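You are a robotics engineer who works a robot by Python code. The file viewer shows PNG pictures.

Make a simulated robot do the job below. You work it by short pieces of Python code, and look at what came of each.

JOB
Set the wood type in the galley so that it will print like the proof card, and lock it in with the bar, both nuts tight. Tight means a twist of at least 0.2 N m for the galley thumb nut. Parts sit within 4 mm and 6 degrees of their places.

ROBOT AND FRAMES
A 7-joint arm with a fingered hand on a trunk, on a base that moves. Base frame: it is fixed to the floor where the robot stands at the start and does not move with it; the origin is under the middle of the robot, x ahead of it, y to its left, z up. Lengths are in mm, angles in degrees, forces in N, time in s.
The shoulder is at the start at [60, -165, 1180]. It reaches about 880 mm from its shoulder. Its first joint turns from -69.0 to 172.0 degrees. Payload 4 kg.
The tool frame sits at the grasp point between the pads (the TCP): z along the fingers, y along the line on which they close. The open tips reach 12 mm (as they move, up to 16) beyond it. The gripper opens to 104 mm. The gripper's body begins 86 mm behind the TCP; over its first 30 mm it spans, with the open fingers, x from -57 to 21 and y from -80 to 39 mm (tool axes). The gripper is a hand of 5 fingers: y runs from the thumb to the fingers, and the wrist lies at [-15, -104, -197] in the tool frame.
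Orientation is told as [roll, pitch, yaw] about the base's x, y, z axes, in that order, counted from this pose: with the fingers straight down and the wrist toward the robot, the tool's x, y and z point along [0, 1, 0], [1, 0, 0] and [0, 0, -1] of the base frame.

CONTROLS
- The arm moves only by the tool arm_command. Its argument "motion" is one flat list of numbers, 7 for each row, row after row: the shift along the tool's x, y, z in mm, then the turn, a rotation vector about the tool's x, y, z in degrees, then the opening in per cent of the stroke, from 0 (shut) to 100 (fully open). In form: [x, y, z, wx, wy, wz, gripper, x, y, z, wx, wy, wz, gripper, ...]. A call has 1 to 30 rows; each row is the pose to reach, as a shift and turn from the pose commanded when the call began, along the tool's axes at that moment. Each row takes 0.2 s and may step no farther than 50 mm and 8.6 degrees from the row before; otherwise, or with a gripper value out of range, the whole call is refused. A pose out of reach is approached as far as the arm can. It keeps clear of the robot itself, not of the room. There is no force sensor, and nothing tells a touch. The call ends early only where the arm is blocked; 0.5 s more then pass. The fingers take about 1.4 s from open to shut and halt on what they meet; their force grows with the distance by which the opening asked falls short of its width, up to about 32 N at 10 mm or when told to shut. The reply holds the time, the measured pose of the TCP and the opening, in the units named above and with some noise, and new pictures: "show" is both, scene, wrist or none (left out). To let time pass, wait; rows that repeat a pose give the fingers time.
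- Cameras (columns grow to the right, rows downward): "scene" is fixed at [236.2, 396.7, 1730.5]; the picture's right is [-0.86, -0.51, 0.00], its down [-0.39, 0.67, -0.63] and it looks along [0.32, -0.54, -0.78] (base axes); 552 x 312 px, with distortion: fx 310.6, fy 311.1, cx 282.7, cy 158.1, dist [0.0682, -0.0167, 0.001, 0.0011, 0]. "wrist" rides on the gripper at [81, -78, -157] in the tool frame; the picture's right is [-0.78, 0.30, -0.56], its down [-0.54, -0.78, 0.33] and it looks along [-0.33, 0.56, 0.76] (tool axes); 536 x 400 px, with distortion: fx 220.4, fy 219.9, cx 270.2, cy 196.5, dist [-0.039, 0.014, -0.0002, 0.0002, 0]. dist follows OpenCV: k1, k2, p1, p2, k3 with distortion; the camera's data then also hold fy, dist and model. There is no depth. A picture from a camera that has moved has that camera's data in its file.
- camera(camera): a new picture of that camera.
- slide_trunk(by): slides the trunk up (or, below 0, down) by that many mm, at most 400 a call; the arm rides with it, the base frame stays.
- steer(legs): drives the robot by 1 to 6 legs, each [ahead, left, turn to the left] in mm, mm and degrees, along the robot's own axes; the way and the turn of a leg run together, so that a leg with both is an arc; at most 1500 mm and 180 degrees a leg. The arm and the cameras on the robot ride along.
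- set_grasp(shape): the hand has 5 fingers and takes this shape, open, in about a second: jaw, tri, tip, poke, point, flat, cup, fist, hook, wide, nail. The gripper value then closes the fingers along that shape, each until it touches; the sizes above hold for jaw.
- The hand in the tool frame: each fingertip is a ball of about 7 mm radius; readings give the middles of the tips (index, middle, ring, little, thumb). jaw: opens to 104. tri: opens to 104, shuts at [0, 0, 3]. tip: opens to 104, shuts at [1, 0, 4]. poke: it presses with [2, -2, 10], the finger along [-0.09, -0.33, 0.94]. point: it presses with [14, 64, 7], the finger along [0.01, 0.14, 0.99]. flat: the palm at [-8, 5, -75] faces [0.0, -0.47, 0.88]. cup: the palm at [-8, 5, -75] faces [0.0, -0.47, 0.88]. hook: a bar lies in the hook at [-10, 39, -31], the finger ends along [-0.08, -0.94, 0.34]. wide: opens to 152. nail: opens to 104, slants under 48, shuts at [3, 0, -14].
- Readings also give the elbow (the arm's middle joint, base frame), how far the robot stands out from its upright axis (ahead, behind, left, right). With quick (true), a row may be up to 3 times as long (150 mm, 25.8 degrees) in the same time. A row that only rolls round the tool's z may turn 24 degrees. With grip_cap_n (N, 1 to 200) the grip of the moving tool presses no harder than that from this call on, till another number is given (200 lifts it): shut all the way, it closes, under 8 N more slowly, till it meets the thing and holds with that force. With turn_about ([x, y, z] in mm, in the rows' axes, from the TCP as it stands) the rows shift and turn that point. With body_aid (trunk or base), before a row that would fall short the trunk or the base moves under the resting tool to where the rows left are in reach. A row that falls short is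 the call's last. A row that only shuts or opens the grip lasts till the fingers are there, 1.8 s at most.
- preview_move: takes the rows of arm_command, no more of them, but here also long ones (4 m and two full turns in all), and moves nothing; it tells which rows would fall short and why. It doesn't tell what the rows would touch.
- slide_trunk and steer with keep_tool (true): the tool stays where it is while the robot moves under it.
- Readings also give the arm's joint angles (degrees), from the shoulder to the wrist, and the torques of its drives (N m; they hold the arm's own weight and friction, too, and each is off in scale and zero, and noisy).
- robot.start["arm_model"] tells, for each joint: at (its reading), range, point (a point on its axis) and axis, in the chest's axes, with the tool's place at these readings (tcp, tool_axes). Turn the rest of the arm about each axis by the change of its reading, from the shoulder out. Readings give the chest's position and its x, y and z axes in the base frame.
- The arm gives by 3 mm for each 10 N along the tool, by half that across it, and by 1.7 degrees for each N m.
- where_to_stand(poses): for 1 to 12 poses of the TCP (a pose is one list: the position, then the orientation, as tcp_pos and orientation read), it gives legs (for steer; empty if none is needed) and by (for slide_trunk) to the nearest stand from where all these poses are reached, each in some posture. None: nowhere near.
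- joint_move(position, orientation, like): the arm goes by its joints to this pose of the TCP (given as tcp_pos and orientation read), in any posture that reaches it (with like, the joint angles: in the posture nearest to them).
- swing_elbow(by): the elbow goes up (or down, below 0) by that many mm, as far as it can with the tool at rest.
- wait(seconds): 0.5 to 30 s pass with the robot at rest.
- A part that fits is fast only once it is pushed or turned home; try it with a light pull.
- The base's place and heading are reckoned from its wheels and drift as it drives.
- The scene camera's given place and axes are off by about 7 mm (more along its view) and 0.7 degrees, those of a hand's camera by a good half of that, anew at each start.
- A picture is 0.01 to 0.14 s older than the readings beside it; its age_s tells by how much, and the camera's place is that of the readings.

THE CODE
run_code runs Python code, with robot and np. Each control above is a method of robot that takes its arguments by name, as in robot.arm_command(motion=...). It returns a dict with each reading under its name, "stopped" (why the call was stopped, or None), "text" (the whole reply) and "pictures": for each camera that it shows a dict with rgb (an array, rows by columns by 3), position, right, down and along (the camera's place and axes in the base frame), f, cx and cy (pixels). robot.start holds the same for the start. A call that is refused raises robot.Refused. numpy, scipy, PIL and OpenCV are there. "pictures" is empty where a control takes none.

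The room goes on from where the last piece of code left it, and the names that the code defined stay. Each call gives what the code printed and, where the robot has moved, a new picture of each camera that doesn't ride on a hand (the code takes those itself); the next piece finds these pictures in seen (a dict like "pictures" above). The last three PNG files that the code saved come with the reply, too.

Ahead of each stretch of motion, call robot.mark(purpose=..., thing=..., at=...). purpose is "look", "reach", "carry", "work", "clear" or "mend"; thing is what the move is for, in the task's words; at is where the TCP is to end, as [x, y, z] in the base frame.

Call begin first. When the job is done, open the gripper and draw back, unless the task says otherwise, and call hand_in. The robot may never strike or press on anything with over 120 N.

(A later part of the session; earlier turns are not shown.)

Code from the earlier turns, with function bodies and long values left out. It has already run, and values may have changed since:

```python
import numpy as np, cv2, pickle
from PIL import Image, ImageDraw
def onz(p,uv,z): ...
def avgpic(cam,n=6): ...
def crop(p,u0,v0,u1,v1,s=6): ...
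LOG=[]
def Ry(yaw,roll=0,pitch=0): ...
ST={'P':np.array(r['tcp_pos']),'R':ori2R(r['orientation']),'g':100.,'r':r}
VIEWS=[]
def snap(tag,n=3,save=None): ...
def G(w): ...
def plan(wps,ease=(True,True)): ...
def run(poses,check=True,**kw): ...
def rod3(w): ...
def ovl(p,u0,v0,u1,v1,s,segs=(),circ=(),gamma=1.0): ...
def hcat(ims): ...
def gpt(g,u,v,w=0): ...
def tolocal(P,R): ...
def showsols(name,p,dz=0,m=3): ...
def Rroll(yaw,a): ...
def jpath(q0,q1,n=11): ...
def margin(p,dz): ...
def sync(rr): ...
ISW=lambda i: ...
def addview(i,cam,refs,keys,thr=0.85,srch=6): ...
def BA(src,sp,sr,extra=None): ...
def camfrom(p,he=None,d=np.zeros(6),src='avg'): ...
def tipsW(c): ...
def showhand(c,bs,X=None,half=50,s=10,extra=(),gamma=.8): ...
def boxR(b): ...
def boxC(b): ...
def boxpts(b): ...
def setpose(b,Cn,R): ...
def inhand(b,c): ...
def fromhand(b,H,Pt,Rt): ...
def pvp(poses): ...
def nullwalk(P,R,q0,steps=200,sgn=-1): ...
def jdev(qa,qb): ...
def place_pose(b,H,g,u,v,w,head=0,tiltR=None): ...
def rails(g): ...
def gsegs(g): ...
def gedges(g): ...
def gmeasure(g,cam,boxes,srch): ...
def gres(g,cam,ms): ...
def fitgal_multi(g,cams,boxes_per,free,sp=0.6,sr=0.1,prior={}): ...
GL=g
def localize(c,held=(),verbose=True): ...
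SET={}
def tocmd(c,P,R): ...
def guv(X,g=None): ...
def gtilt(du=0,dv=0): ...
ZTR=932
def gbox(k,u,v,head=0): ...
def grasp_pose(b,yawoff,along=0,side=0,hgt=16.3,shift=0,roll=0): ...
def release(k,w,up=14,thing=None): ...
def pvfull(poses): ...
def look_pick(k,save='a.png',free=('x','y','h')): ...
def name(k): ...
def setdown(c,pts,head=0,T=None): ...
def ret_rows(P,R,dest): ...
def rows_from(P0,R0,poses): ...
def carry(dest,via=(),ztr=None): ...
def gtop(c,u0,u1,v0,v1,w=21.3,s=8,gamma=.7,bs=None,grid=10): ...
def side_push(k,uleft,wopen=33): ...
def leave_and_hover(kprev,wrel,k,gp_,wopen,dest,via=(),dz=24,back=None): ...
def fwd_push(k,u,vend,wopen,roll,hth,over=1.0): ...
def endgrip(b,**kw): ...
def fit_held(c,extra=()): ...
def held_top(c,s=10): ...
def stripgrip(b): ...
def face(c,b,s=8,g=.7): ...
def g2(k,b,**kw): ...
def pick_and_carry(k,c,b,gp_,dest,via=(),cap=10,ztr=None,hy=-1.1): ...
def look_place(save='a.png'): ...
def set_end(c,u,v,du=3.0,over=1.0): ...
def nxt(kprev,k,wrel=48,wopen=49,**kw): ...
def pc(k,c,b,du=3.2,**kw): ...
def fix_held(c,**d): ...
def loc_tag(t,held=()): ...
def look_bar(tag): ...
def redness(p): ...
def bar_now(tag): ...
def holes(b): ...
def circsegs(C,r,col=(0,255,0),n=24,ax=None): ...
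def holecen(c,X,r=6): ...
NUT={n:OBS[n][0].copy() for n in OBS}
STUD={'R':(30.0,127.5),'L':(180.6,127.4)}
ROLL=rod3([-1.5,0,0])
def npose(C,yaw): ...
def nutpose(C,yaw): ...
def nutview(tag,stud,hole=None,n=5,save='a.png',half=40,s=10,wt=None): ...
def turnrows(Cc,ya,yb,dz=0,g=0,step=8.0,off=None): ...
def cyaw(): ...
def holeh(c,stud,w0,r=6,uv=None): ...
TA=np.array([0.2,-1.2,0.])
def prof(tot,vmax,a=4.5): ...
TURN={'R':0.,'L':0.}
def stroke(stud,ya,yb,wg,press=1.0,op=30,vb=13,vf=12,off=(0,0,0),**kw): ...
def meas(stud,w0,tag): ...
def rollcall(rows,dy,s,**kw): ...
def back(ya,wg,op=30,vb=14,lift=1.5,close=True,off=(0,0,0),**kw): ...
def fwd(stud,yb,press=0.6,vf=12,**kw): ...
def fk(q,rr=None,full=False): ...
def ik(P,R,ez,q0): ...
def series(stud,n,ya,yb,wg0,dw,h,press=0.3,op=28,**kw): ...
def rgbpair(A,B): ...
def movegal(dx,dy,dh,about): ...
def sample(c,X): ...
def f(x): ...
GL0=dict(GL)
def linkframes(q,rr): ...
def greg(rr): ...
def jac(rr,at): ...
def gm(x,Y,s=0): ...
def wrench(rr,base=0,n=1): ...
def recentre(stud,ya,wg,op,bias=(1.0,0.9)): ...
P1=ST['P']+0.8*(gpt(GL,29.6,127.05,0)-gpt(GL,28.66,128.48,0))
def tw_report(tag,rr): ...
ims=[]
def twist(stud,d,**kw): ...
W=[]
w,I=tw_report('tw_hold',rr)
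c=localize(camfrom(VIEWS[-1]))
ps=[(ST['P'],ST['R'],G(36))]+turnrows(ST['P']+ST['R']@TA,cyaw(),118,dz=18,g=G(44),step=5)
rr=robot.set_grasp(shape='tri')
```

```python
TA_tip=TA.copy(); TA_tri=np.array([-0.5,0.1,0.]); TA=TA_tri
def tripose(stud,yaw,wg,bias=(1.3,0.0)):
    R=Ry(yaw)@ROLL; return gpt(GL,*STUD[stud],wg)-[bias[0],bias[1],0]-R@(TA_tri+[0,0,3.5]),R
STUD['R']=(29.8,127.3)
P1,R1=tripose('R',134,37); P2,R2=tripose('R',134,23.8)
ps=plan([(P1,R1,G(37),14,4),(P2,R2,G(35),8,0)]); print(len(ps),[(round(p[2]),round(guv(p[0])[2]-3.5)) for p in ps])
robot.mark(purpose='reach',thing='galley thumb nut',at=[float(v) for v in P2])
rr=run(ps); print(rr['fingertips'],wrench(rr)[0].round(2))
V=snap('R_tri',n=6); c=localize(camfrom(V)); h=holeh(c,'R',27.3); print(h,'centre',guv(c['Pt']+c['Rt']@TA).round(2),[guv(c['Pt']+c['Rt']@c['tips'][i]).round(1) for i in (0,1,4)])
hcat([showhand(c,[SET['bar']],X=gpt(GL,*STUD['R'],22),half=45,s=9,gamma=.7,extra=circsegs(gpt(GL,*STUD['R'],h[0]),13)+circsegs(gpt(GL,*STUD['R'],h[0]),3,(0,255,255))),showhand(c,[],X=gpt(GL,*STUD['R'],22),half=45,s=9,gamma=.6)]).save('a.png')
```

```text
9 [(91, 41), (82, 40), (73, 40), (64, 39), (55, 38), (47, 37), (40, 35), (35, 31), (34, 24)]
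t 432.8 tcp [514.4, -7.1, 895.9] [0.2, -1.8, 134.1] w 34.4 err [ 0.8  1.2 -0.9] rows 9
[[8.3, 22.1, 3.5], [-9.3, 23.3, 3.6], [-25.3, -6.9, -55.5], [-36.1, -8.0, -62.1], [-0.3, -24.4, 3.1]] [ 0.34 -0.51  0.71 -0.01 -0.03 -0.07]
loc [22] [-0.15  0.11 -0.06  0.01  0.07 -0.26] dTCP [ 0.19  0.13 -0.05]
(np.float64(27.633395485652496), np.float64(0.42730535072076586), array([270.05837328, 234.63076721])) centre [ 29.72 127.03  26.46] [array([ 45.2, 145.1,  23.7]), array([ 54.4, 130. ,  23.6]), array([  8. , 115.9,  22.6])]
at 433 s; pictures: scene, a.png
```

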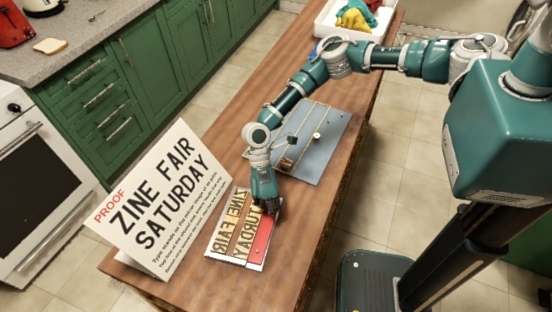

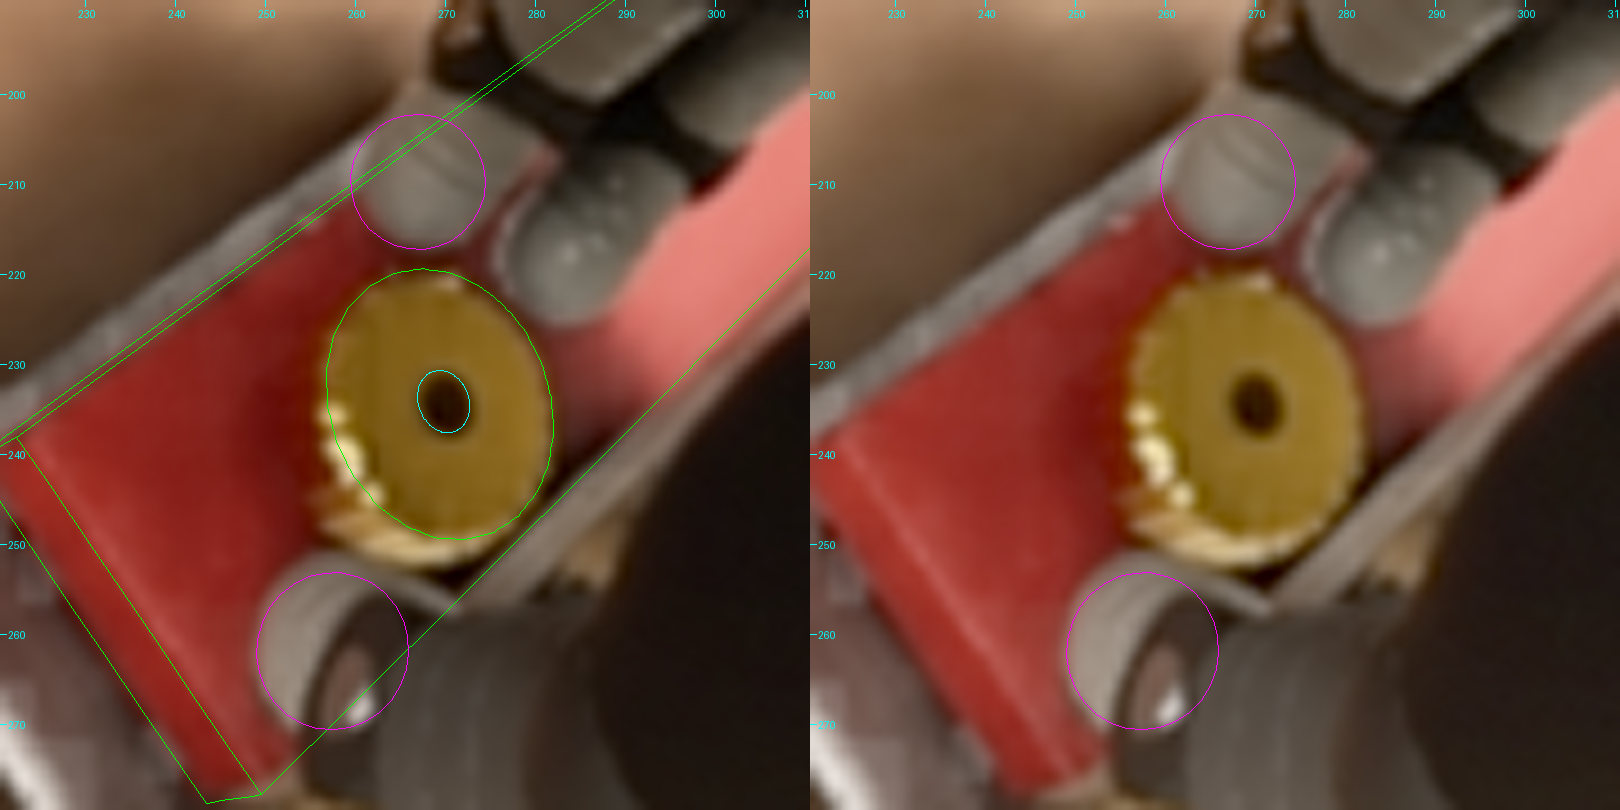

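```python
robot.mark(purpose='work',thing='galley thumb nut',at=[float(v) for v in ST['P']])
rr=run([(ST['P'],ST['R'],0)],grip_cap_n=200)
def tw_report(tag,rr):
    w,_=wrench(rr); V=snap(tag,n=3); c=camfrom(V); f=rr['fingertips']
    print(tag,'yaw %.1f meas %.1f'%(cyaw(),rr['orientation'][2]),'w',rr['gripper_width'],'F',w[:3].round(1),'M',w[3:].round(2),'t7',rr['joint torques'][6],'tips',f[0],f[1],f[4],'err',(np.array(rr['tcp_pos'])-ST['P']).round(1))
    return w,ovl(c,238,195,302,272,7,gamma=.65)
ims=[]; w,I=tw_report('tt0',rr); ims.append(I)
for k in range(3):
    rr=twist('R',8); w,I=tw_report('tt',rr); ims.append(I)
    if w[5]<-0.42 or np.hypot(w[0],w[1])>6.5: break
hcat(ims).save('a.png')
```

```text
t 434.4 tcp [514.1, -9.7, 896.1] [0.2, -1.8, 134.1] w 16.8 err [ 0.5 -1.4 -0.7] rows 1
tt0 yaw 134.0 meas 134.1 w 16.8 F [-0.7  2.2  1.9] M [-0.03  0.05 -0.03] t7 -0.18 tips [7.8, 15.3, 3.0] [-10.1, 14.7, 2.9] [-0.3, -17.1, 2.1] err [ 0.5 -1.4 -0.7]
tt yaw 126.0 meas 126.4 w 15.5 F [-0.9  1.8  1.8] M [-0.03  0.06 -0.14] t7 -0.06 tips [9.6, 14.0, 3.3] [-9.6, 16.2, 3.9] [-3.0, -16.4, 1.5] err [ 1.8 -2.2  0.8]
tt yaw 118.0 meas 118.1 w 14.1 F [-1.1  1.9  1.7] M [-0.09  0.1  -0.22] t7 0.07 tips [9.8, 12.5, 3.5] [-9.3, 15.8, 4.3] [-4.3, -15.0, 2.4] err [ 0.7 -1.2 -0.7]
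tt yaw 110.0 meas 110.6 w 14.2 F [-1.2  4.   1.4] M [-0.04  0.03 -0.34] t7 0.11 tips [9.7, 14.2, 2.4] [-6.9, 15.9, 4.1] [-2.3, -16.5, 1.3] err [ 2.   0.4 -0.6]
at 437 s; pictures: scene, a.png
```

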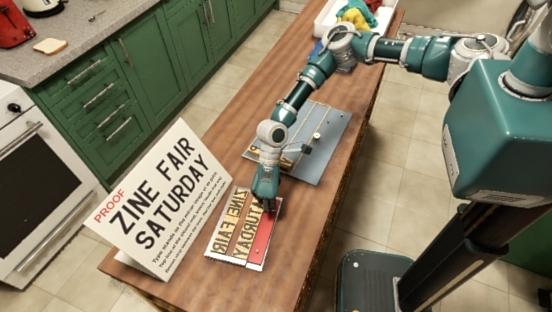

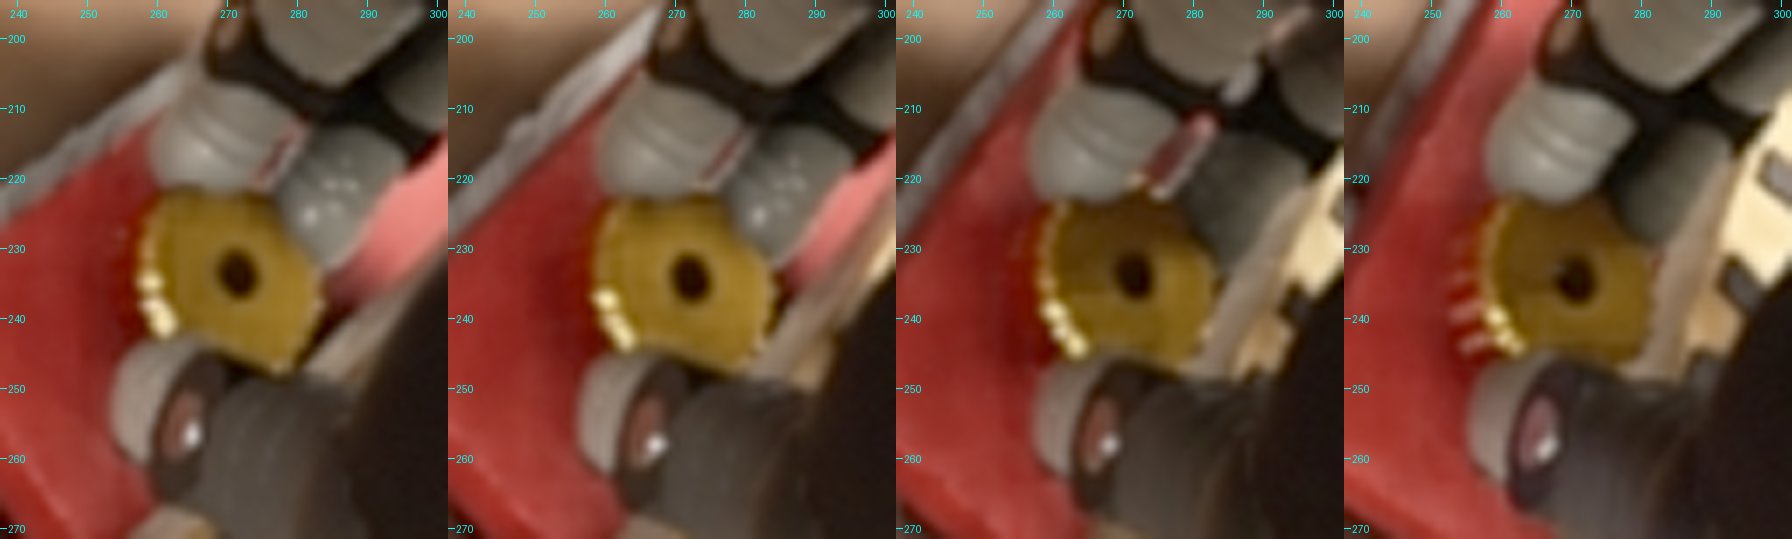

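```python
ims=ims[-1:]
for k in range(2):
    rr=twist('R',7); w,I=tw_report('tt',rr); ims.append(I)
    if w[5]<-0.42 or np.hypot(w[0],w[1])>6.5: break
W=[]
for k in range(3):
    rr=robot.wait(seconds=0.5); ST['r']=rr; LOG.append(rr); W.append(wrench(rr)[0]); print(W[-1].round(2),rr['joint torques'])
hcat(ims).save('a.png')
c=localize(camfrom(VIEWS[-1])); print(holeh(c,'R',27.3),[guv(c['Pt']+c['Rt']@c['tips'][i]).round(1) for i in (0,1,4)])
```

```text
tt yaw 103.0 meas 103.6 w 15.0 F [-3.1  3.1  2.1] M [-0.04  0.08 -0.38] t7 0.25 tips [10.8, 14.4, 3.3] [-14.6, 11.6, 2.0] [-0.7, -15.9, 2.1] err [ 2.1 -0.6  0.6]
tt yaw 96.0 meas 96.3 w 13.1 F [-4.9  3.5  2.2] M [-0.11  0.05 -0.52] t7 0.45 tips [16.0, 12.2, 2.8] [-11.7, 12.7, 2.3] [-1.2, -14.6, 2.2] err [ 3.2 -1.6 -1.9]
[ 1.69 -9.25  1.1   0.08 -0.02  0.03] [15.71, 4.79, 5.53, 0.73, -0.24, -0.73, -0.41]
[ -1.37 -13.67  -0.79   0.06  -0.05  -0.04] [13.44, 5.21, 2.67, 1.61, -0.18, -1.94, -0.29]
[ -1.39 -13.74  -1.17   0.    -0.    -0.05] [12.98, 4.74, 2.66, 1.32, 0.01, -2.11, -0.26]
loc [24] [-0.26  0.25  0.1   0.05  0.01 -0.01] dTCP [-0.28  0.37  0.16]
(np.float64(26.844040543635085), np.float64(0.6947998734794807), array([268.5469643 , 232.31595805])) [array([ 42.5, 139.6,  23.8]), array([ 38.2, 112.2,  24.3]), array([ 13.1, 127.3,  23.5])]
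at 441 s; pictures: scene, a.png
```

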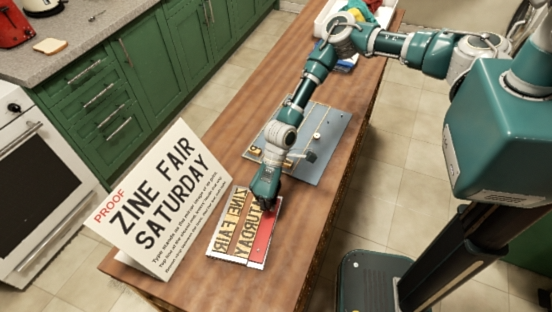

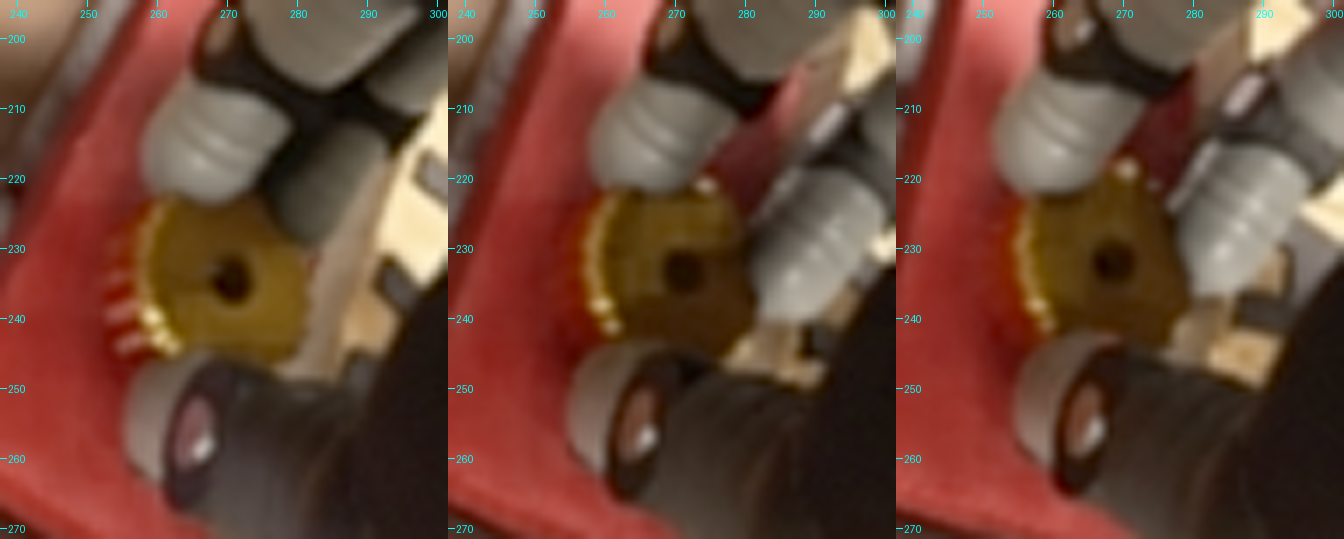

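```python
print(ST['r']['text'])
V=snap('tt_slip',n=5); c0=camfrom(V); c=localize(c0)
hcat([showhand(c0,[SET['bar']],X=gpt(GL,*STUD['R'],22),half=50,s=8,gamma=.65,extra=circsegs(gpt(GL,*STUD['R'],27.3),13)),Image.fromarray(V['rgb'].astype(np.uint8)).resize((1072,800),Image.LANCZOS)]).save('a.png')
gtop(c0,-15,225,-10,160,s=6,bs=[b for k,b in SET.items() if b['H']>20]).save('b.png')
print([guv(c0['Pt']+c0['Rt']@c0['tips'][i]).round(1) for i in (0,1,4)])
```

```text
t: 441.0
tcp_pos: [514.9, -0.3, 901.9]
orientation: [0.1, -2.3, 96.0]
gripper_width: 7.0
shape: tri
fingertips: [[5.3, 2.0, -0.5], [-7.3, 4.8, 1.6], [-25.7, -4.2, -64.8], [-37.1, -6.2, -70.1], [17.1, 17.3, -11.8]]
joint angles: [79.4, 35.5, -114.7, 94.8, 93.1, -22.1, -22.1]
joint torques: [12.98, 4.74, 2.66, 1.32, 0.01, -2.11, -0.26]
elbow: [502.3, -386.2, 1257.1]
trunk travel left (down, up): [-811.0, 99.0]
robot x, y, heading: [55.9, -189.4, 22.0]
stands out: [563.0, 240.0, 240.0, 426.0]
chest position: [61.8, -190.2, 1319.0]
chest axes: [[0.9272, 0.3746, -0.0037], [-0.3746, 0.9272, 0.0001], [0.0034, 0.0013, 1.0]]
loc [28] [-1.58  1.95 -0.27 -0.04  0.05  0.3 ] dTCP [-2.2   2.21 -0.39]
[array([ 39.4, 130.1,  32.7]), array([ 40. , 117.2,  30.7]), array([ 56.1, 139.1,  44.7])]
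at 446 s; pictures: a.png, b.png
```

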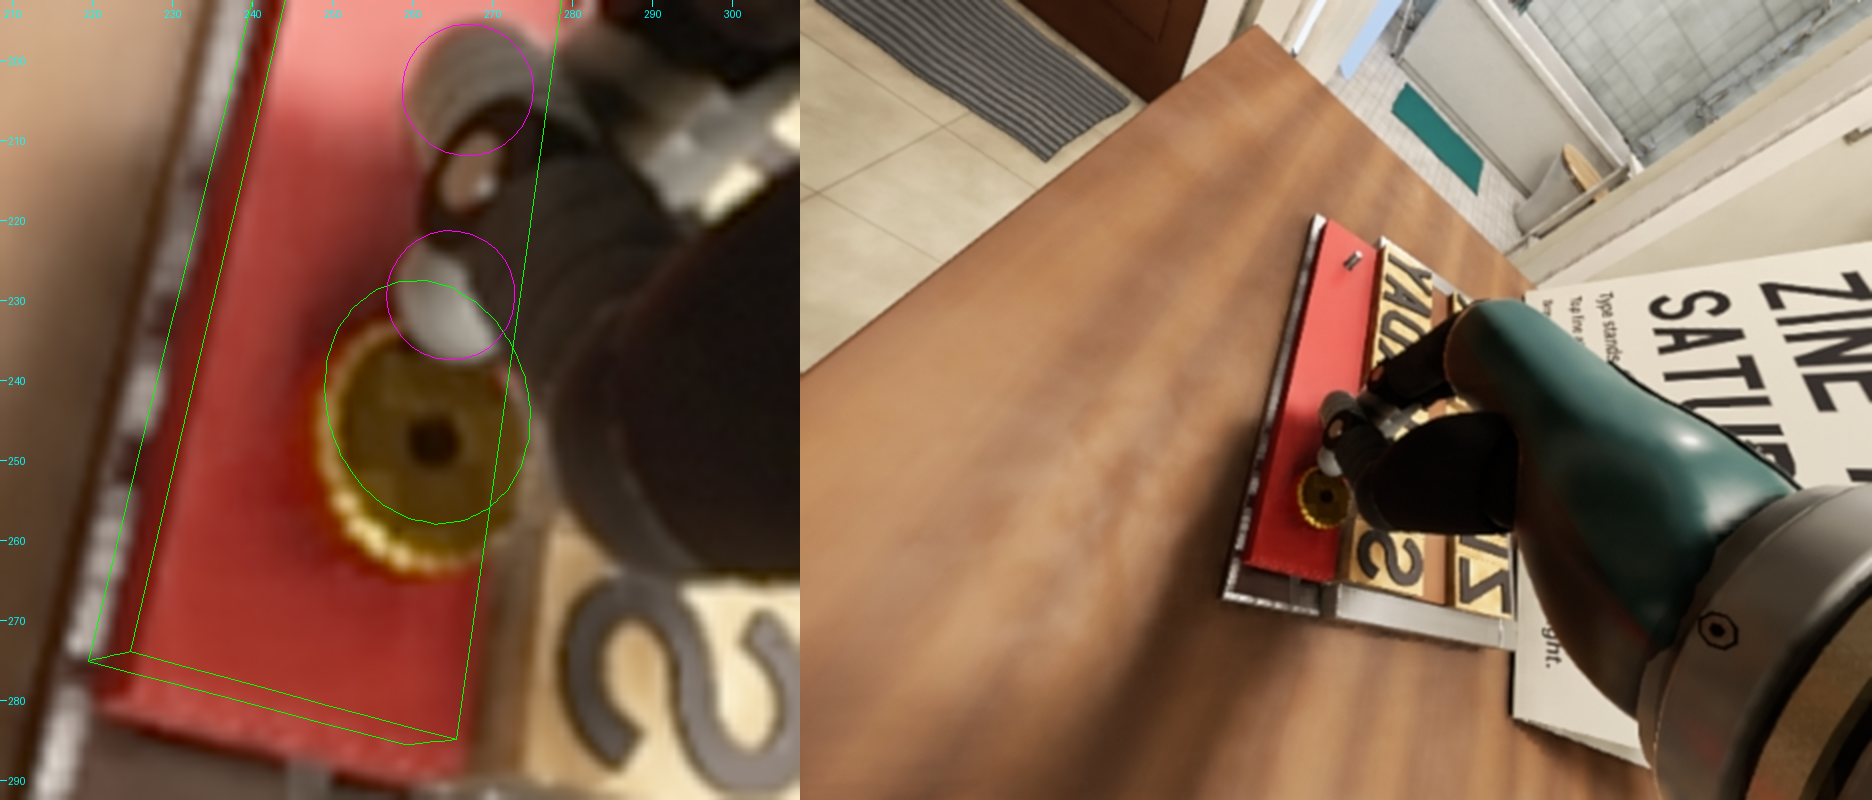

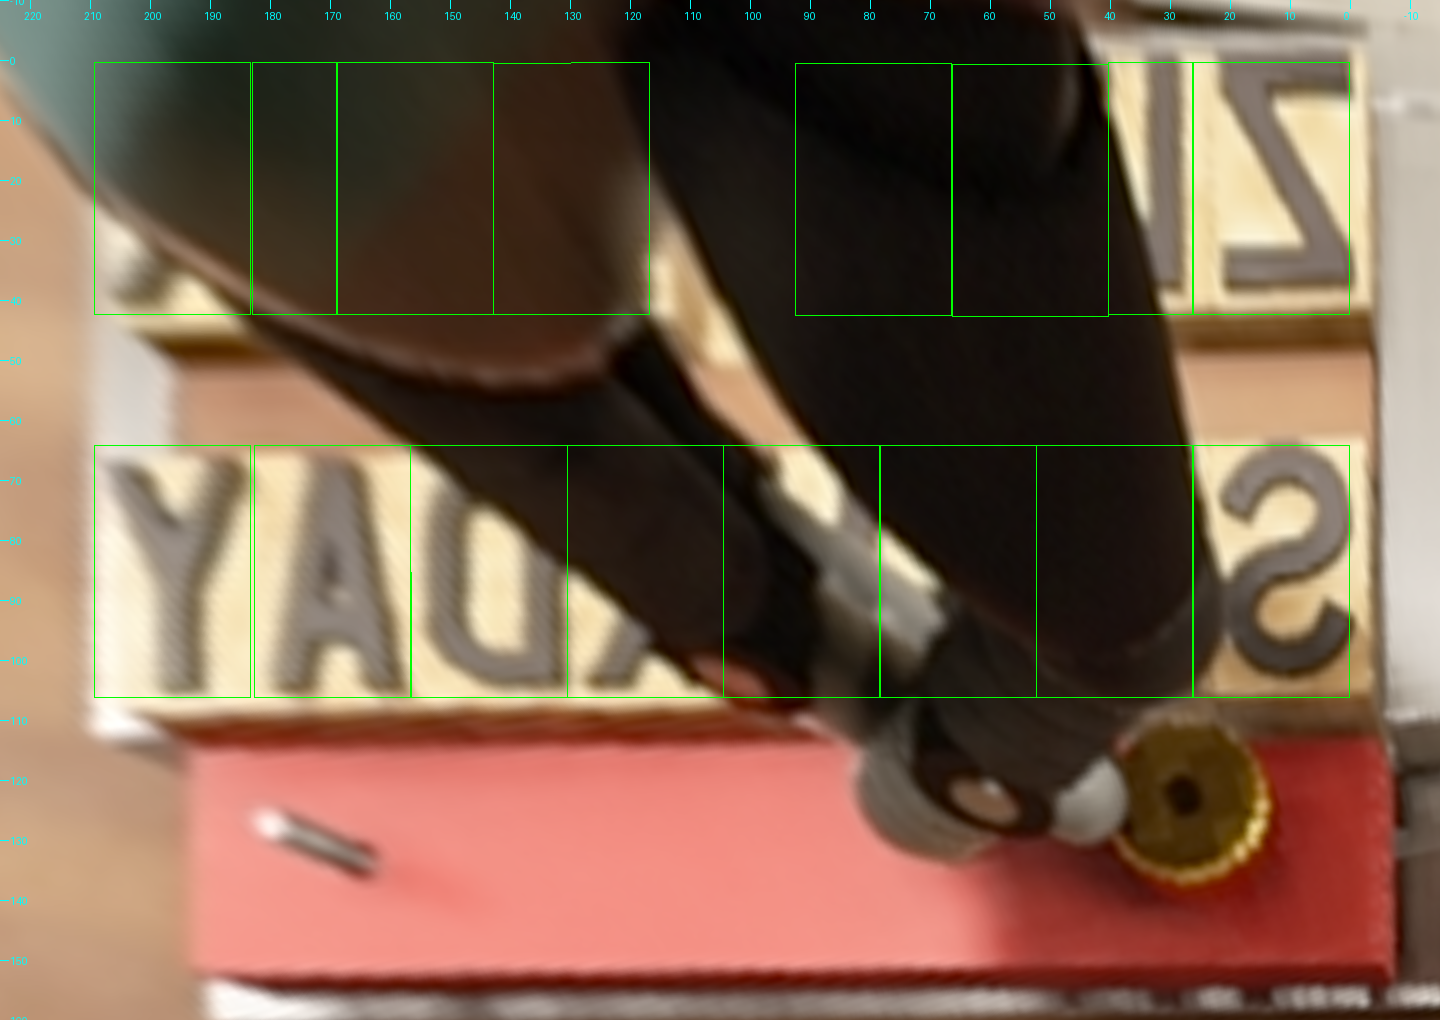

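```python
P0=ST['P'].copy(); R0=ST['R']
robot.mark(purpose='clear',thing='galley thumb nut',at=[float(P0[0]),float(P0[1]),float(ZTR)])
ps=[(P0+[0,3,7],R0,G(10)),(P0+[0,3,16],R0,G(16)),(P0+[0,2,26],R0,G(26)),(np.array([P0[0],P0[1],ZTR]),R0,G(38))]
rr=run(ps,grip_cap_n=12); print(rr['fingertips'],wrench(rr)[0].round(2),rr['joint angles'])
V=snap('R_done',n=6); c0=camfrom(V)
Image.fromarray(V['rgb'].astype(np.uint8)).resize((1340,1000),Image.LANCZOS).save('a.png')
gtop(c0,-15,225,-10,160,s=6,bs=[b for k,b in SET.items() if b['H']>20]).save('b.png')
```

```text
t 447.9 tcp [513.7, -7.3, 931.6] [0.3, -1.5, 96.0] w 36.1 err [ 0.3  0.7 -0.4] rows 4
[[8.6, 24.9, 3.9], [-9.2, 26.1, 3.6], [-25.2, -5.2, -56.8], [-37.3, -7.7, -62.2], [0.4, -26.8, 2.9]] [ 0.26  0.79 -1.25 -0.03  0.03  0.04] [82.7, 37.4, -113.8, 98.5, 92.6, -25.6, -19.3]
at 448 s; pictures: scene, a.png, b.png
```

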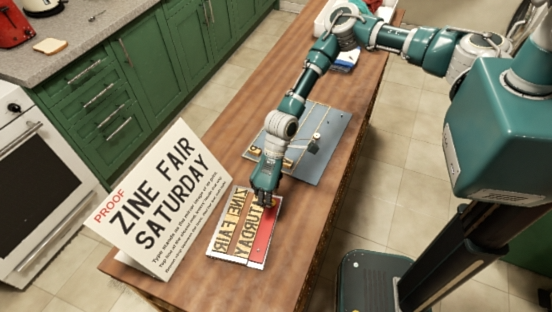

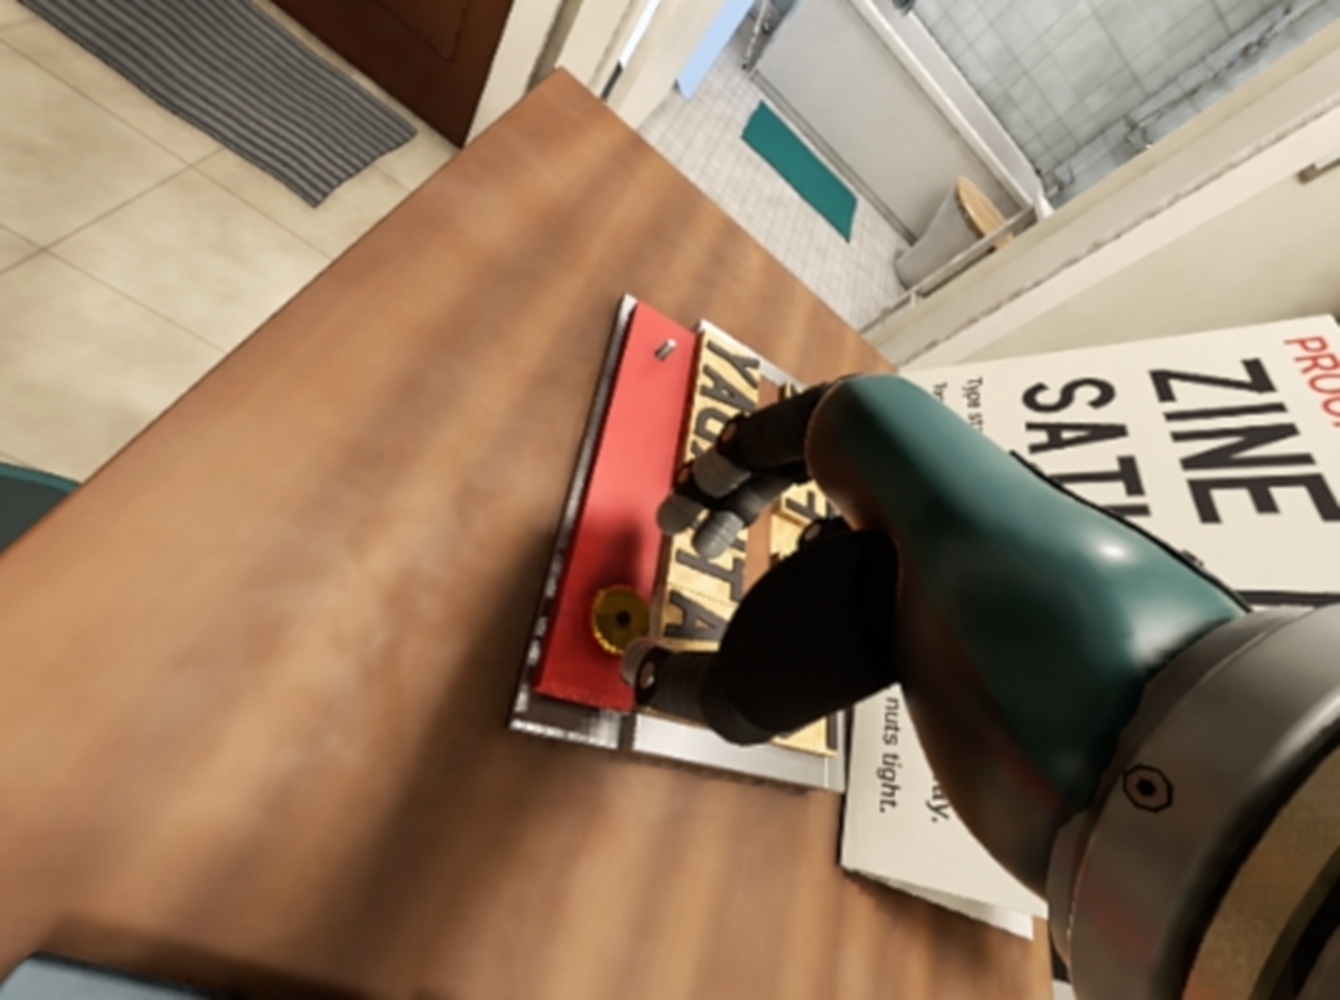

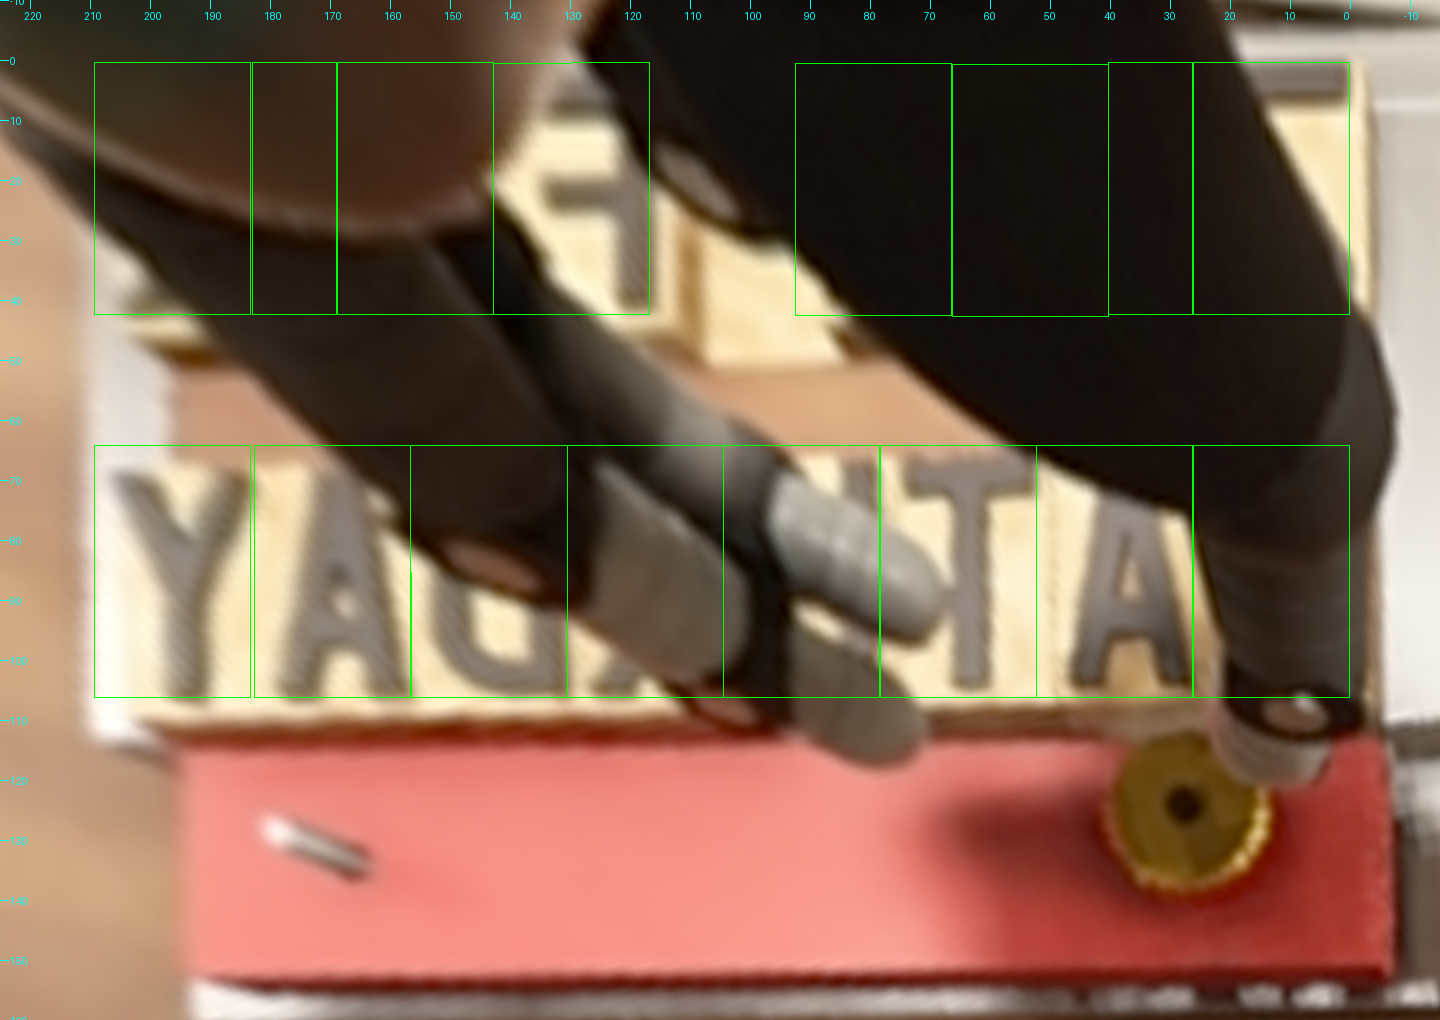

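```python
def refit(V,x0s):
    c0=camfrom(V); best=None
    for x0 in x0s:
        g=dict(GL); Q=rod3([0,0,x0[2]])[:2,:2]; ab=gpt(GL,*STUD['R'],0)[:2]; p=ab+Q@(np.array([g['x'],g['y']])-ab)+x0[:2]; g['x'],g['y']=p; g['h']+=x0[2]
        g,d,ns,sd=fitgal_multi(g,[c0],[list(SET.values())],['x','y','h'],sp=0.3,sr=0.08)
        mv=gpt(g,*STUD['R'],0)-gpt(GL,*STUD['R'],0); print(ns,mv.round(2),round(g['h']-GL['h'],2),sd.round(2),d.round(2))
    return mv,g['h']-GL['h']
mv,dh=refit(VIEWS[-1],[np.array([0.,-3,.7]),np.array([-1,-3.5,1.]),np.array([-.3,-3,.6])])
hh=holecen(c0,gpt(GL,*STUD['R'],27.3)+mv); print((onz(c0,hh[None],GL['z']+27.3)[0]-gpt(GL,*STUD['R'],27.3)).round(2))
TA=TA_tip
for ez in (1130,1170,1210,1250,1290):
    out=[]
    for yw in (50,65,85,105,125,145,165,180):
        q,cs=ik(*npose(gpt(GL,*STUD['L'],28),yw),ez,np.array([70,15,-92,75,70,-45,-20.]))
        out.append('%d:(%d,%d,%d|q2 %d q3 %d%s)'%(yw,q[4],q[5],q[6],q[1],q[2],'!' if cs>1 else ''))
    print(ez,' '.join(out))
```

```text
[32] [ 0.96 -4.07  0.  ] 0.9 [0.5  0.54 0.13] [[-0.01  0.01 -0.    0.    0.01  0.  ]]
[32] [ 0.95 -4.07  0.  ] 0.91 [0.5  0.54 0.13] [[-0.02  0.01 -0.    0.    0.01  0.  ]]
[32] [ 0.96 -4.08  0.  ] 0.91 [0.5  0.54 0.13] [[-0.01  0.   -0.    0.    0.01  0.  ]]
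[ 1.25 -4.24  0.  ]
1130 50:(23,-62,59|q2 13 q3 -86) 65:(33,-53,39|q2 15 q3 -84) 85:(52,-47,5|q2 16 q3 -80) 105:(74,-50,-29|q2 14 q3 -76) 125:(86,-62,-59|q2 8 q3 -71) 145:(85,-79,-83|q2 0 q3 -63) 165:(34,-104,-113|q2 -20 q3 -16) 180:(30,-108,-126|q2 -22 q3 -16!)
1170 50:(27,-59,68|q2 13 q3 -97) 65:(35,-48,48|q2 15 q3 -95) 85:(56,-40,13|q2 16 q3 -92) 105:(83,-42,-27|q2 15 q3 -89) 125:(100,-53,-59|q2 10 q3 -87) 145:(105,-69,-83|q2 2 q3 -83) 165:(95,-87,-106|q2 -8 q3 -73) 180:(29,-104,-129|q2 -23 q3 -14!)
1210 50:(30,-54,77|q2 11 q3 -107) 65:(37,-43,58|q2 14 q3 -106) 85:(59,-32,20|q2 15 q3 -104) 105:(93,-33,-27|q2 14 q3 -102) 125:(115,-45,-63|q2 9 q3 -101) 145:(124,-61,-88|q2 2 q3 -101) 165:(127,-78,-109|q2 -7 q3 -103) 180:(207,-92,-136|q2 -26 q3 -187)
1250 50:(32,-50,86|q2 8 q3 -117) 65:(37,-38,68|q2 11 q3 -116) 85:(60,-25,29|q2 12 q3 -115) 105:(106,-25,-29|q2 11 q3 -115) 125:(133,-38,-70|q2 7 q3 -115) 145:(146,-55,-95|q2 0 q3 -119) 165:(161,-72,-118|q2 -12 q3 -134) 180:(208,-85,-139|q2 -27 q3 -184!)
1290 50:(34,-45,96|q2 3 q3 -127) 65:(35,-33,81|q2 6 q3 -126) 85:(58,-17,42|q2 8 q3 -126) 105:(128,-16,-41|q2 7 q3 -127) 125:(158,-33,-84|q2 2 q3 -131) 145:(174,-51,-108|q2 -7 q3 -140) 165:(215,-73,-134|q2 -25 q3 -180!) 180:(208,-79,-142|q2 -27 q3 -181!)
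at 448 s; pictures: none, as the robot has not moved
```

```python
movegal(float(mv[0]),float(mv[1]),dh,gpt(GL,*STUD['R'],0)); print(np.round([GL['x']-GL0['x'],GL['y']-GL0['y'],GL['h']-GL0['h']],2))
yp=148
P,R=npose(NUT['n2']-[0,0,3.2],yp); Ph=P+[0,0,20]
robot.mark(purpose='reach',thing='galley thumb nut',at=[float(v) for v in P])
rr=robot.set_grasp(shape='tip'); ST['r']=rr; LOG.append(rr); ST['g']=100
rr=robot.swing_elbow(by=-100); ST['r']=rr; LOG.append(rr); print(rr['joint angles'],rr['elbow'],rr['tcp_pos'])
wps=[(np.array([P[0],P[1],ZTR]),R,G(35),45,20),(Ph,R,G(35),25,0)]
ps=plan(wps); print(len(ps)); SL=gpt(GL,*STUD['L'],30)
pvfull(ps+[(P,R,30),(np.array([P[0],P[1],ZTR]),R,30),(npose(SL,yp)[0]+[0,0,25],R,30)]+[(*npose(SL,y),30) for y in (148,125,100,80,60,100,148)])
rr=run(ps); print(rr['joint angles'],rr['elbow'])
V=snap('hovn2',n=5); c=camfrom(V); X=NUT['n2']
hcat([showhand(c,[],X=X,half=40,s=10,extra=circsegs(X,13)+circsegs(X,3,(0,255,255)),gamma=.6),showhand(c,[],X=X,half=40,s=10,gamma=.6)]).save('a.png')
sc=avgpic('scene',6); crop(sc,195,175,290,280,9).save('b.png')
```

```text
[ 5.7  -1.62  2.33]
[58.4, 39.9, -80.3, 98.8, 78.3, -46.3, -21.8] [465.5, -422.0, 1175.4] [513.9, -8.6, 931.0]
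10
t 454.1 tcp [528.3, -342.7, 905.1] [0.0, -1.7, 148.0] w 35.2 err [ 0.6 -0.5 -0.9] rows 10
[48.8, 68.3, -73.1, 87.5, 112.8, -82.3, -116.1] [394.1, -566.5, 1225.8]
at 454 s; pictures: scene, a.png, b.png
```

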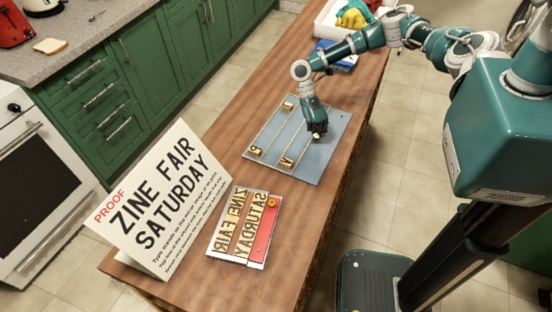

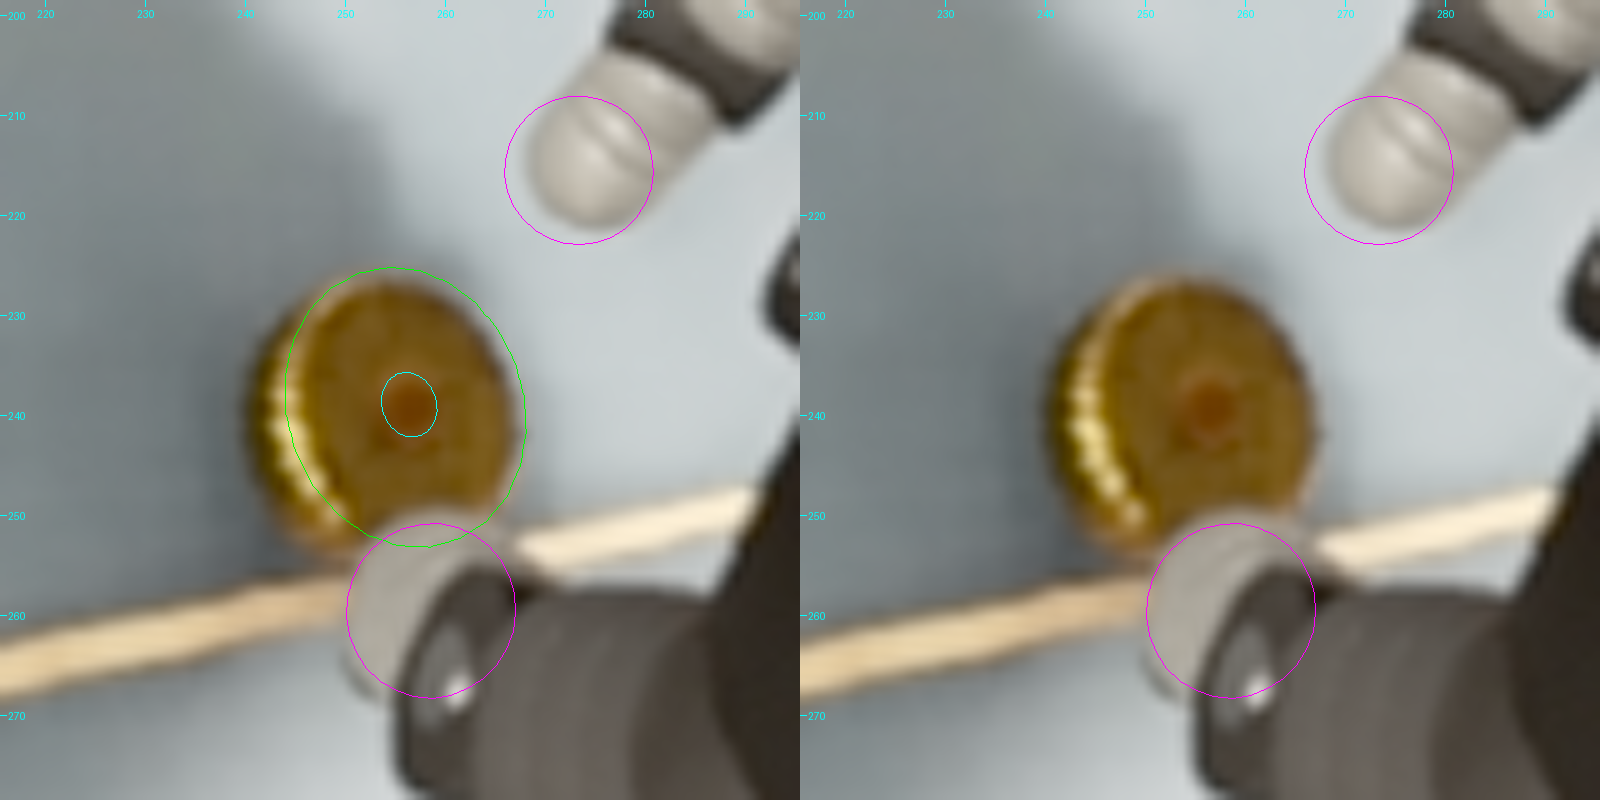

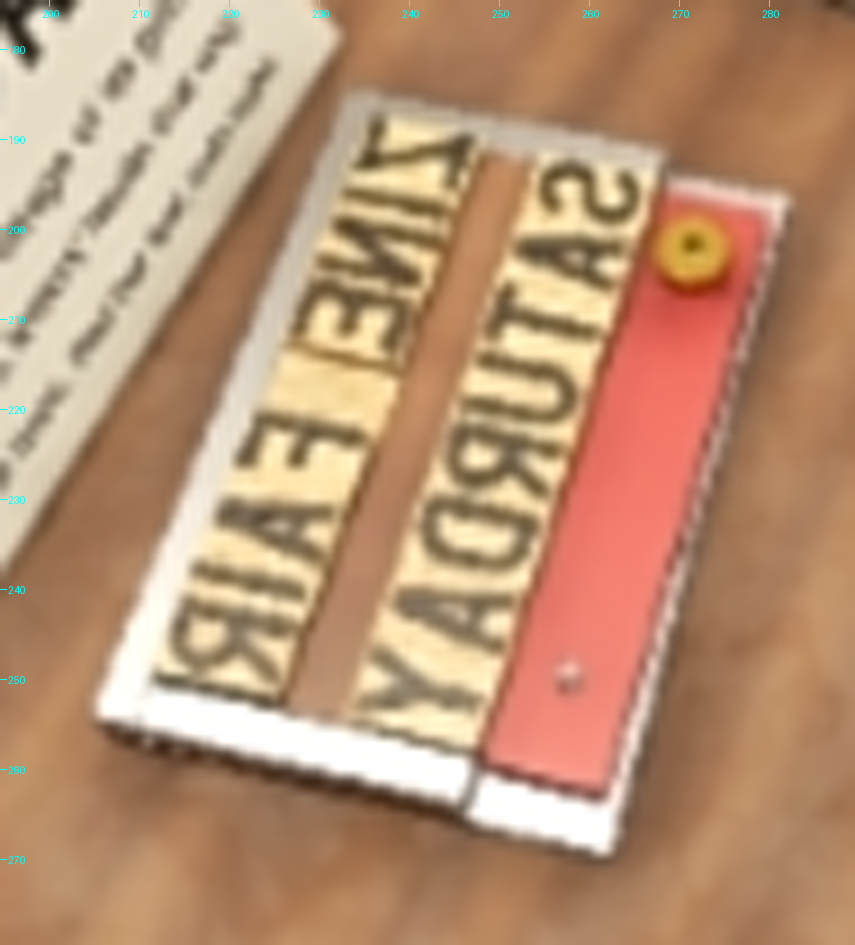

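```python
X=onz(c,np.array([[256.55,239.3]]),NUT['n2'][2])[0]; X=(X+NUT['n2'])/2
P,R=npose(X-[0,0,3.2],yp); Pc,Rc_=tocmd(c,P,R); print((Pc-P).round(2))
ps=plan([(Pc,Rc_,G(35),12,0)])
rr=run(ps+[(Pc,Rc_,0)],grip_cap_n=12); print(rr['fingertips'])
V=snap('gripn2',n=5); c=camfrom(V); print([t.round(1) for t in tipsW(c)])
hcat([showhand(c,[],X=X,half=40,s=10,extra=circsegs(X,13)+circsegs(X,3,(0,255,255)),gamma=.6),showhand(c,[],X=X,half=40,s=10,gamma=.6)]).save('a.png')
```

```text
[-0.83  0.67  0.3 ]
t 456.9 tcp [528.1, -342.2, 884.7] [0.1, -1.6, 147.9] w 19.3 err [ 1.1 -0.7 -1.6] rows 3
[[0.7, 18.1, 3.8], [-9.1, -2.9, -56.7], [-24.8, -6.5, -64.1], [-36.4, -6.6, -68.9], [0.1, -16.4, 3.2]]
[array([ 511.3, -333.2,  882. ]), array([ 540.9, -351. ,  881.6])]
at 457 s; pictures: scene, a.png
```

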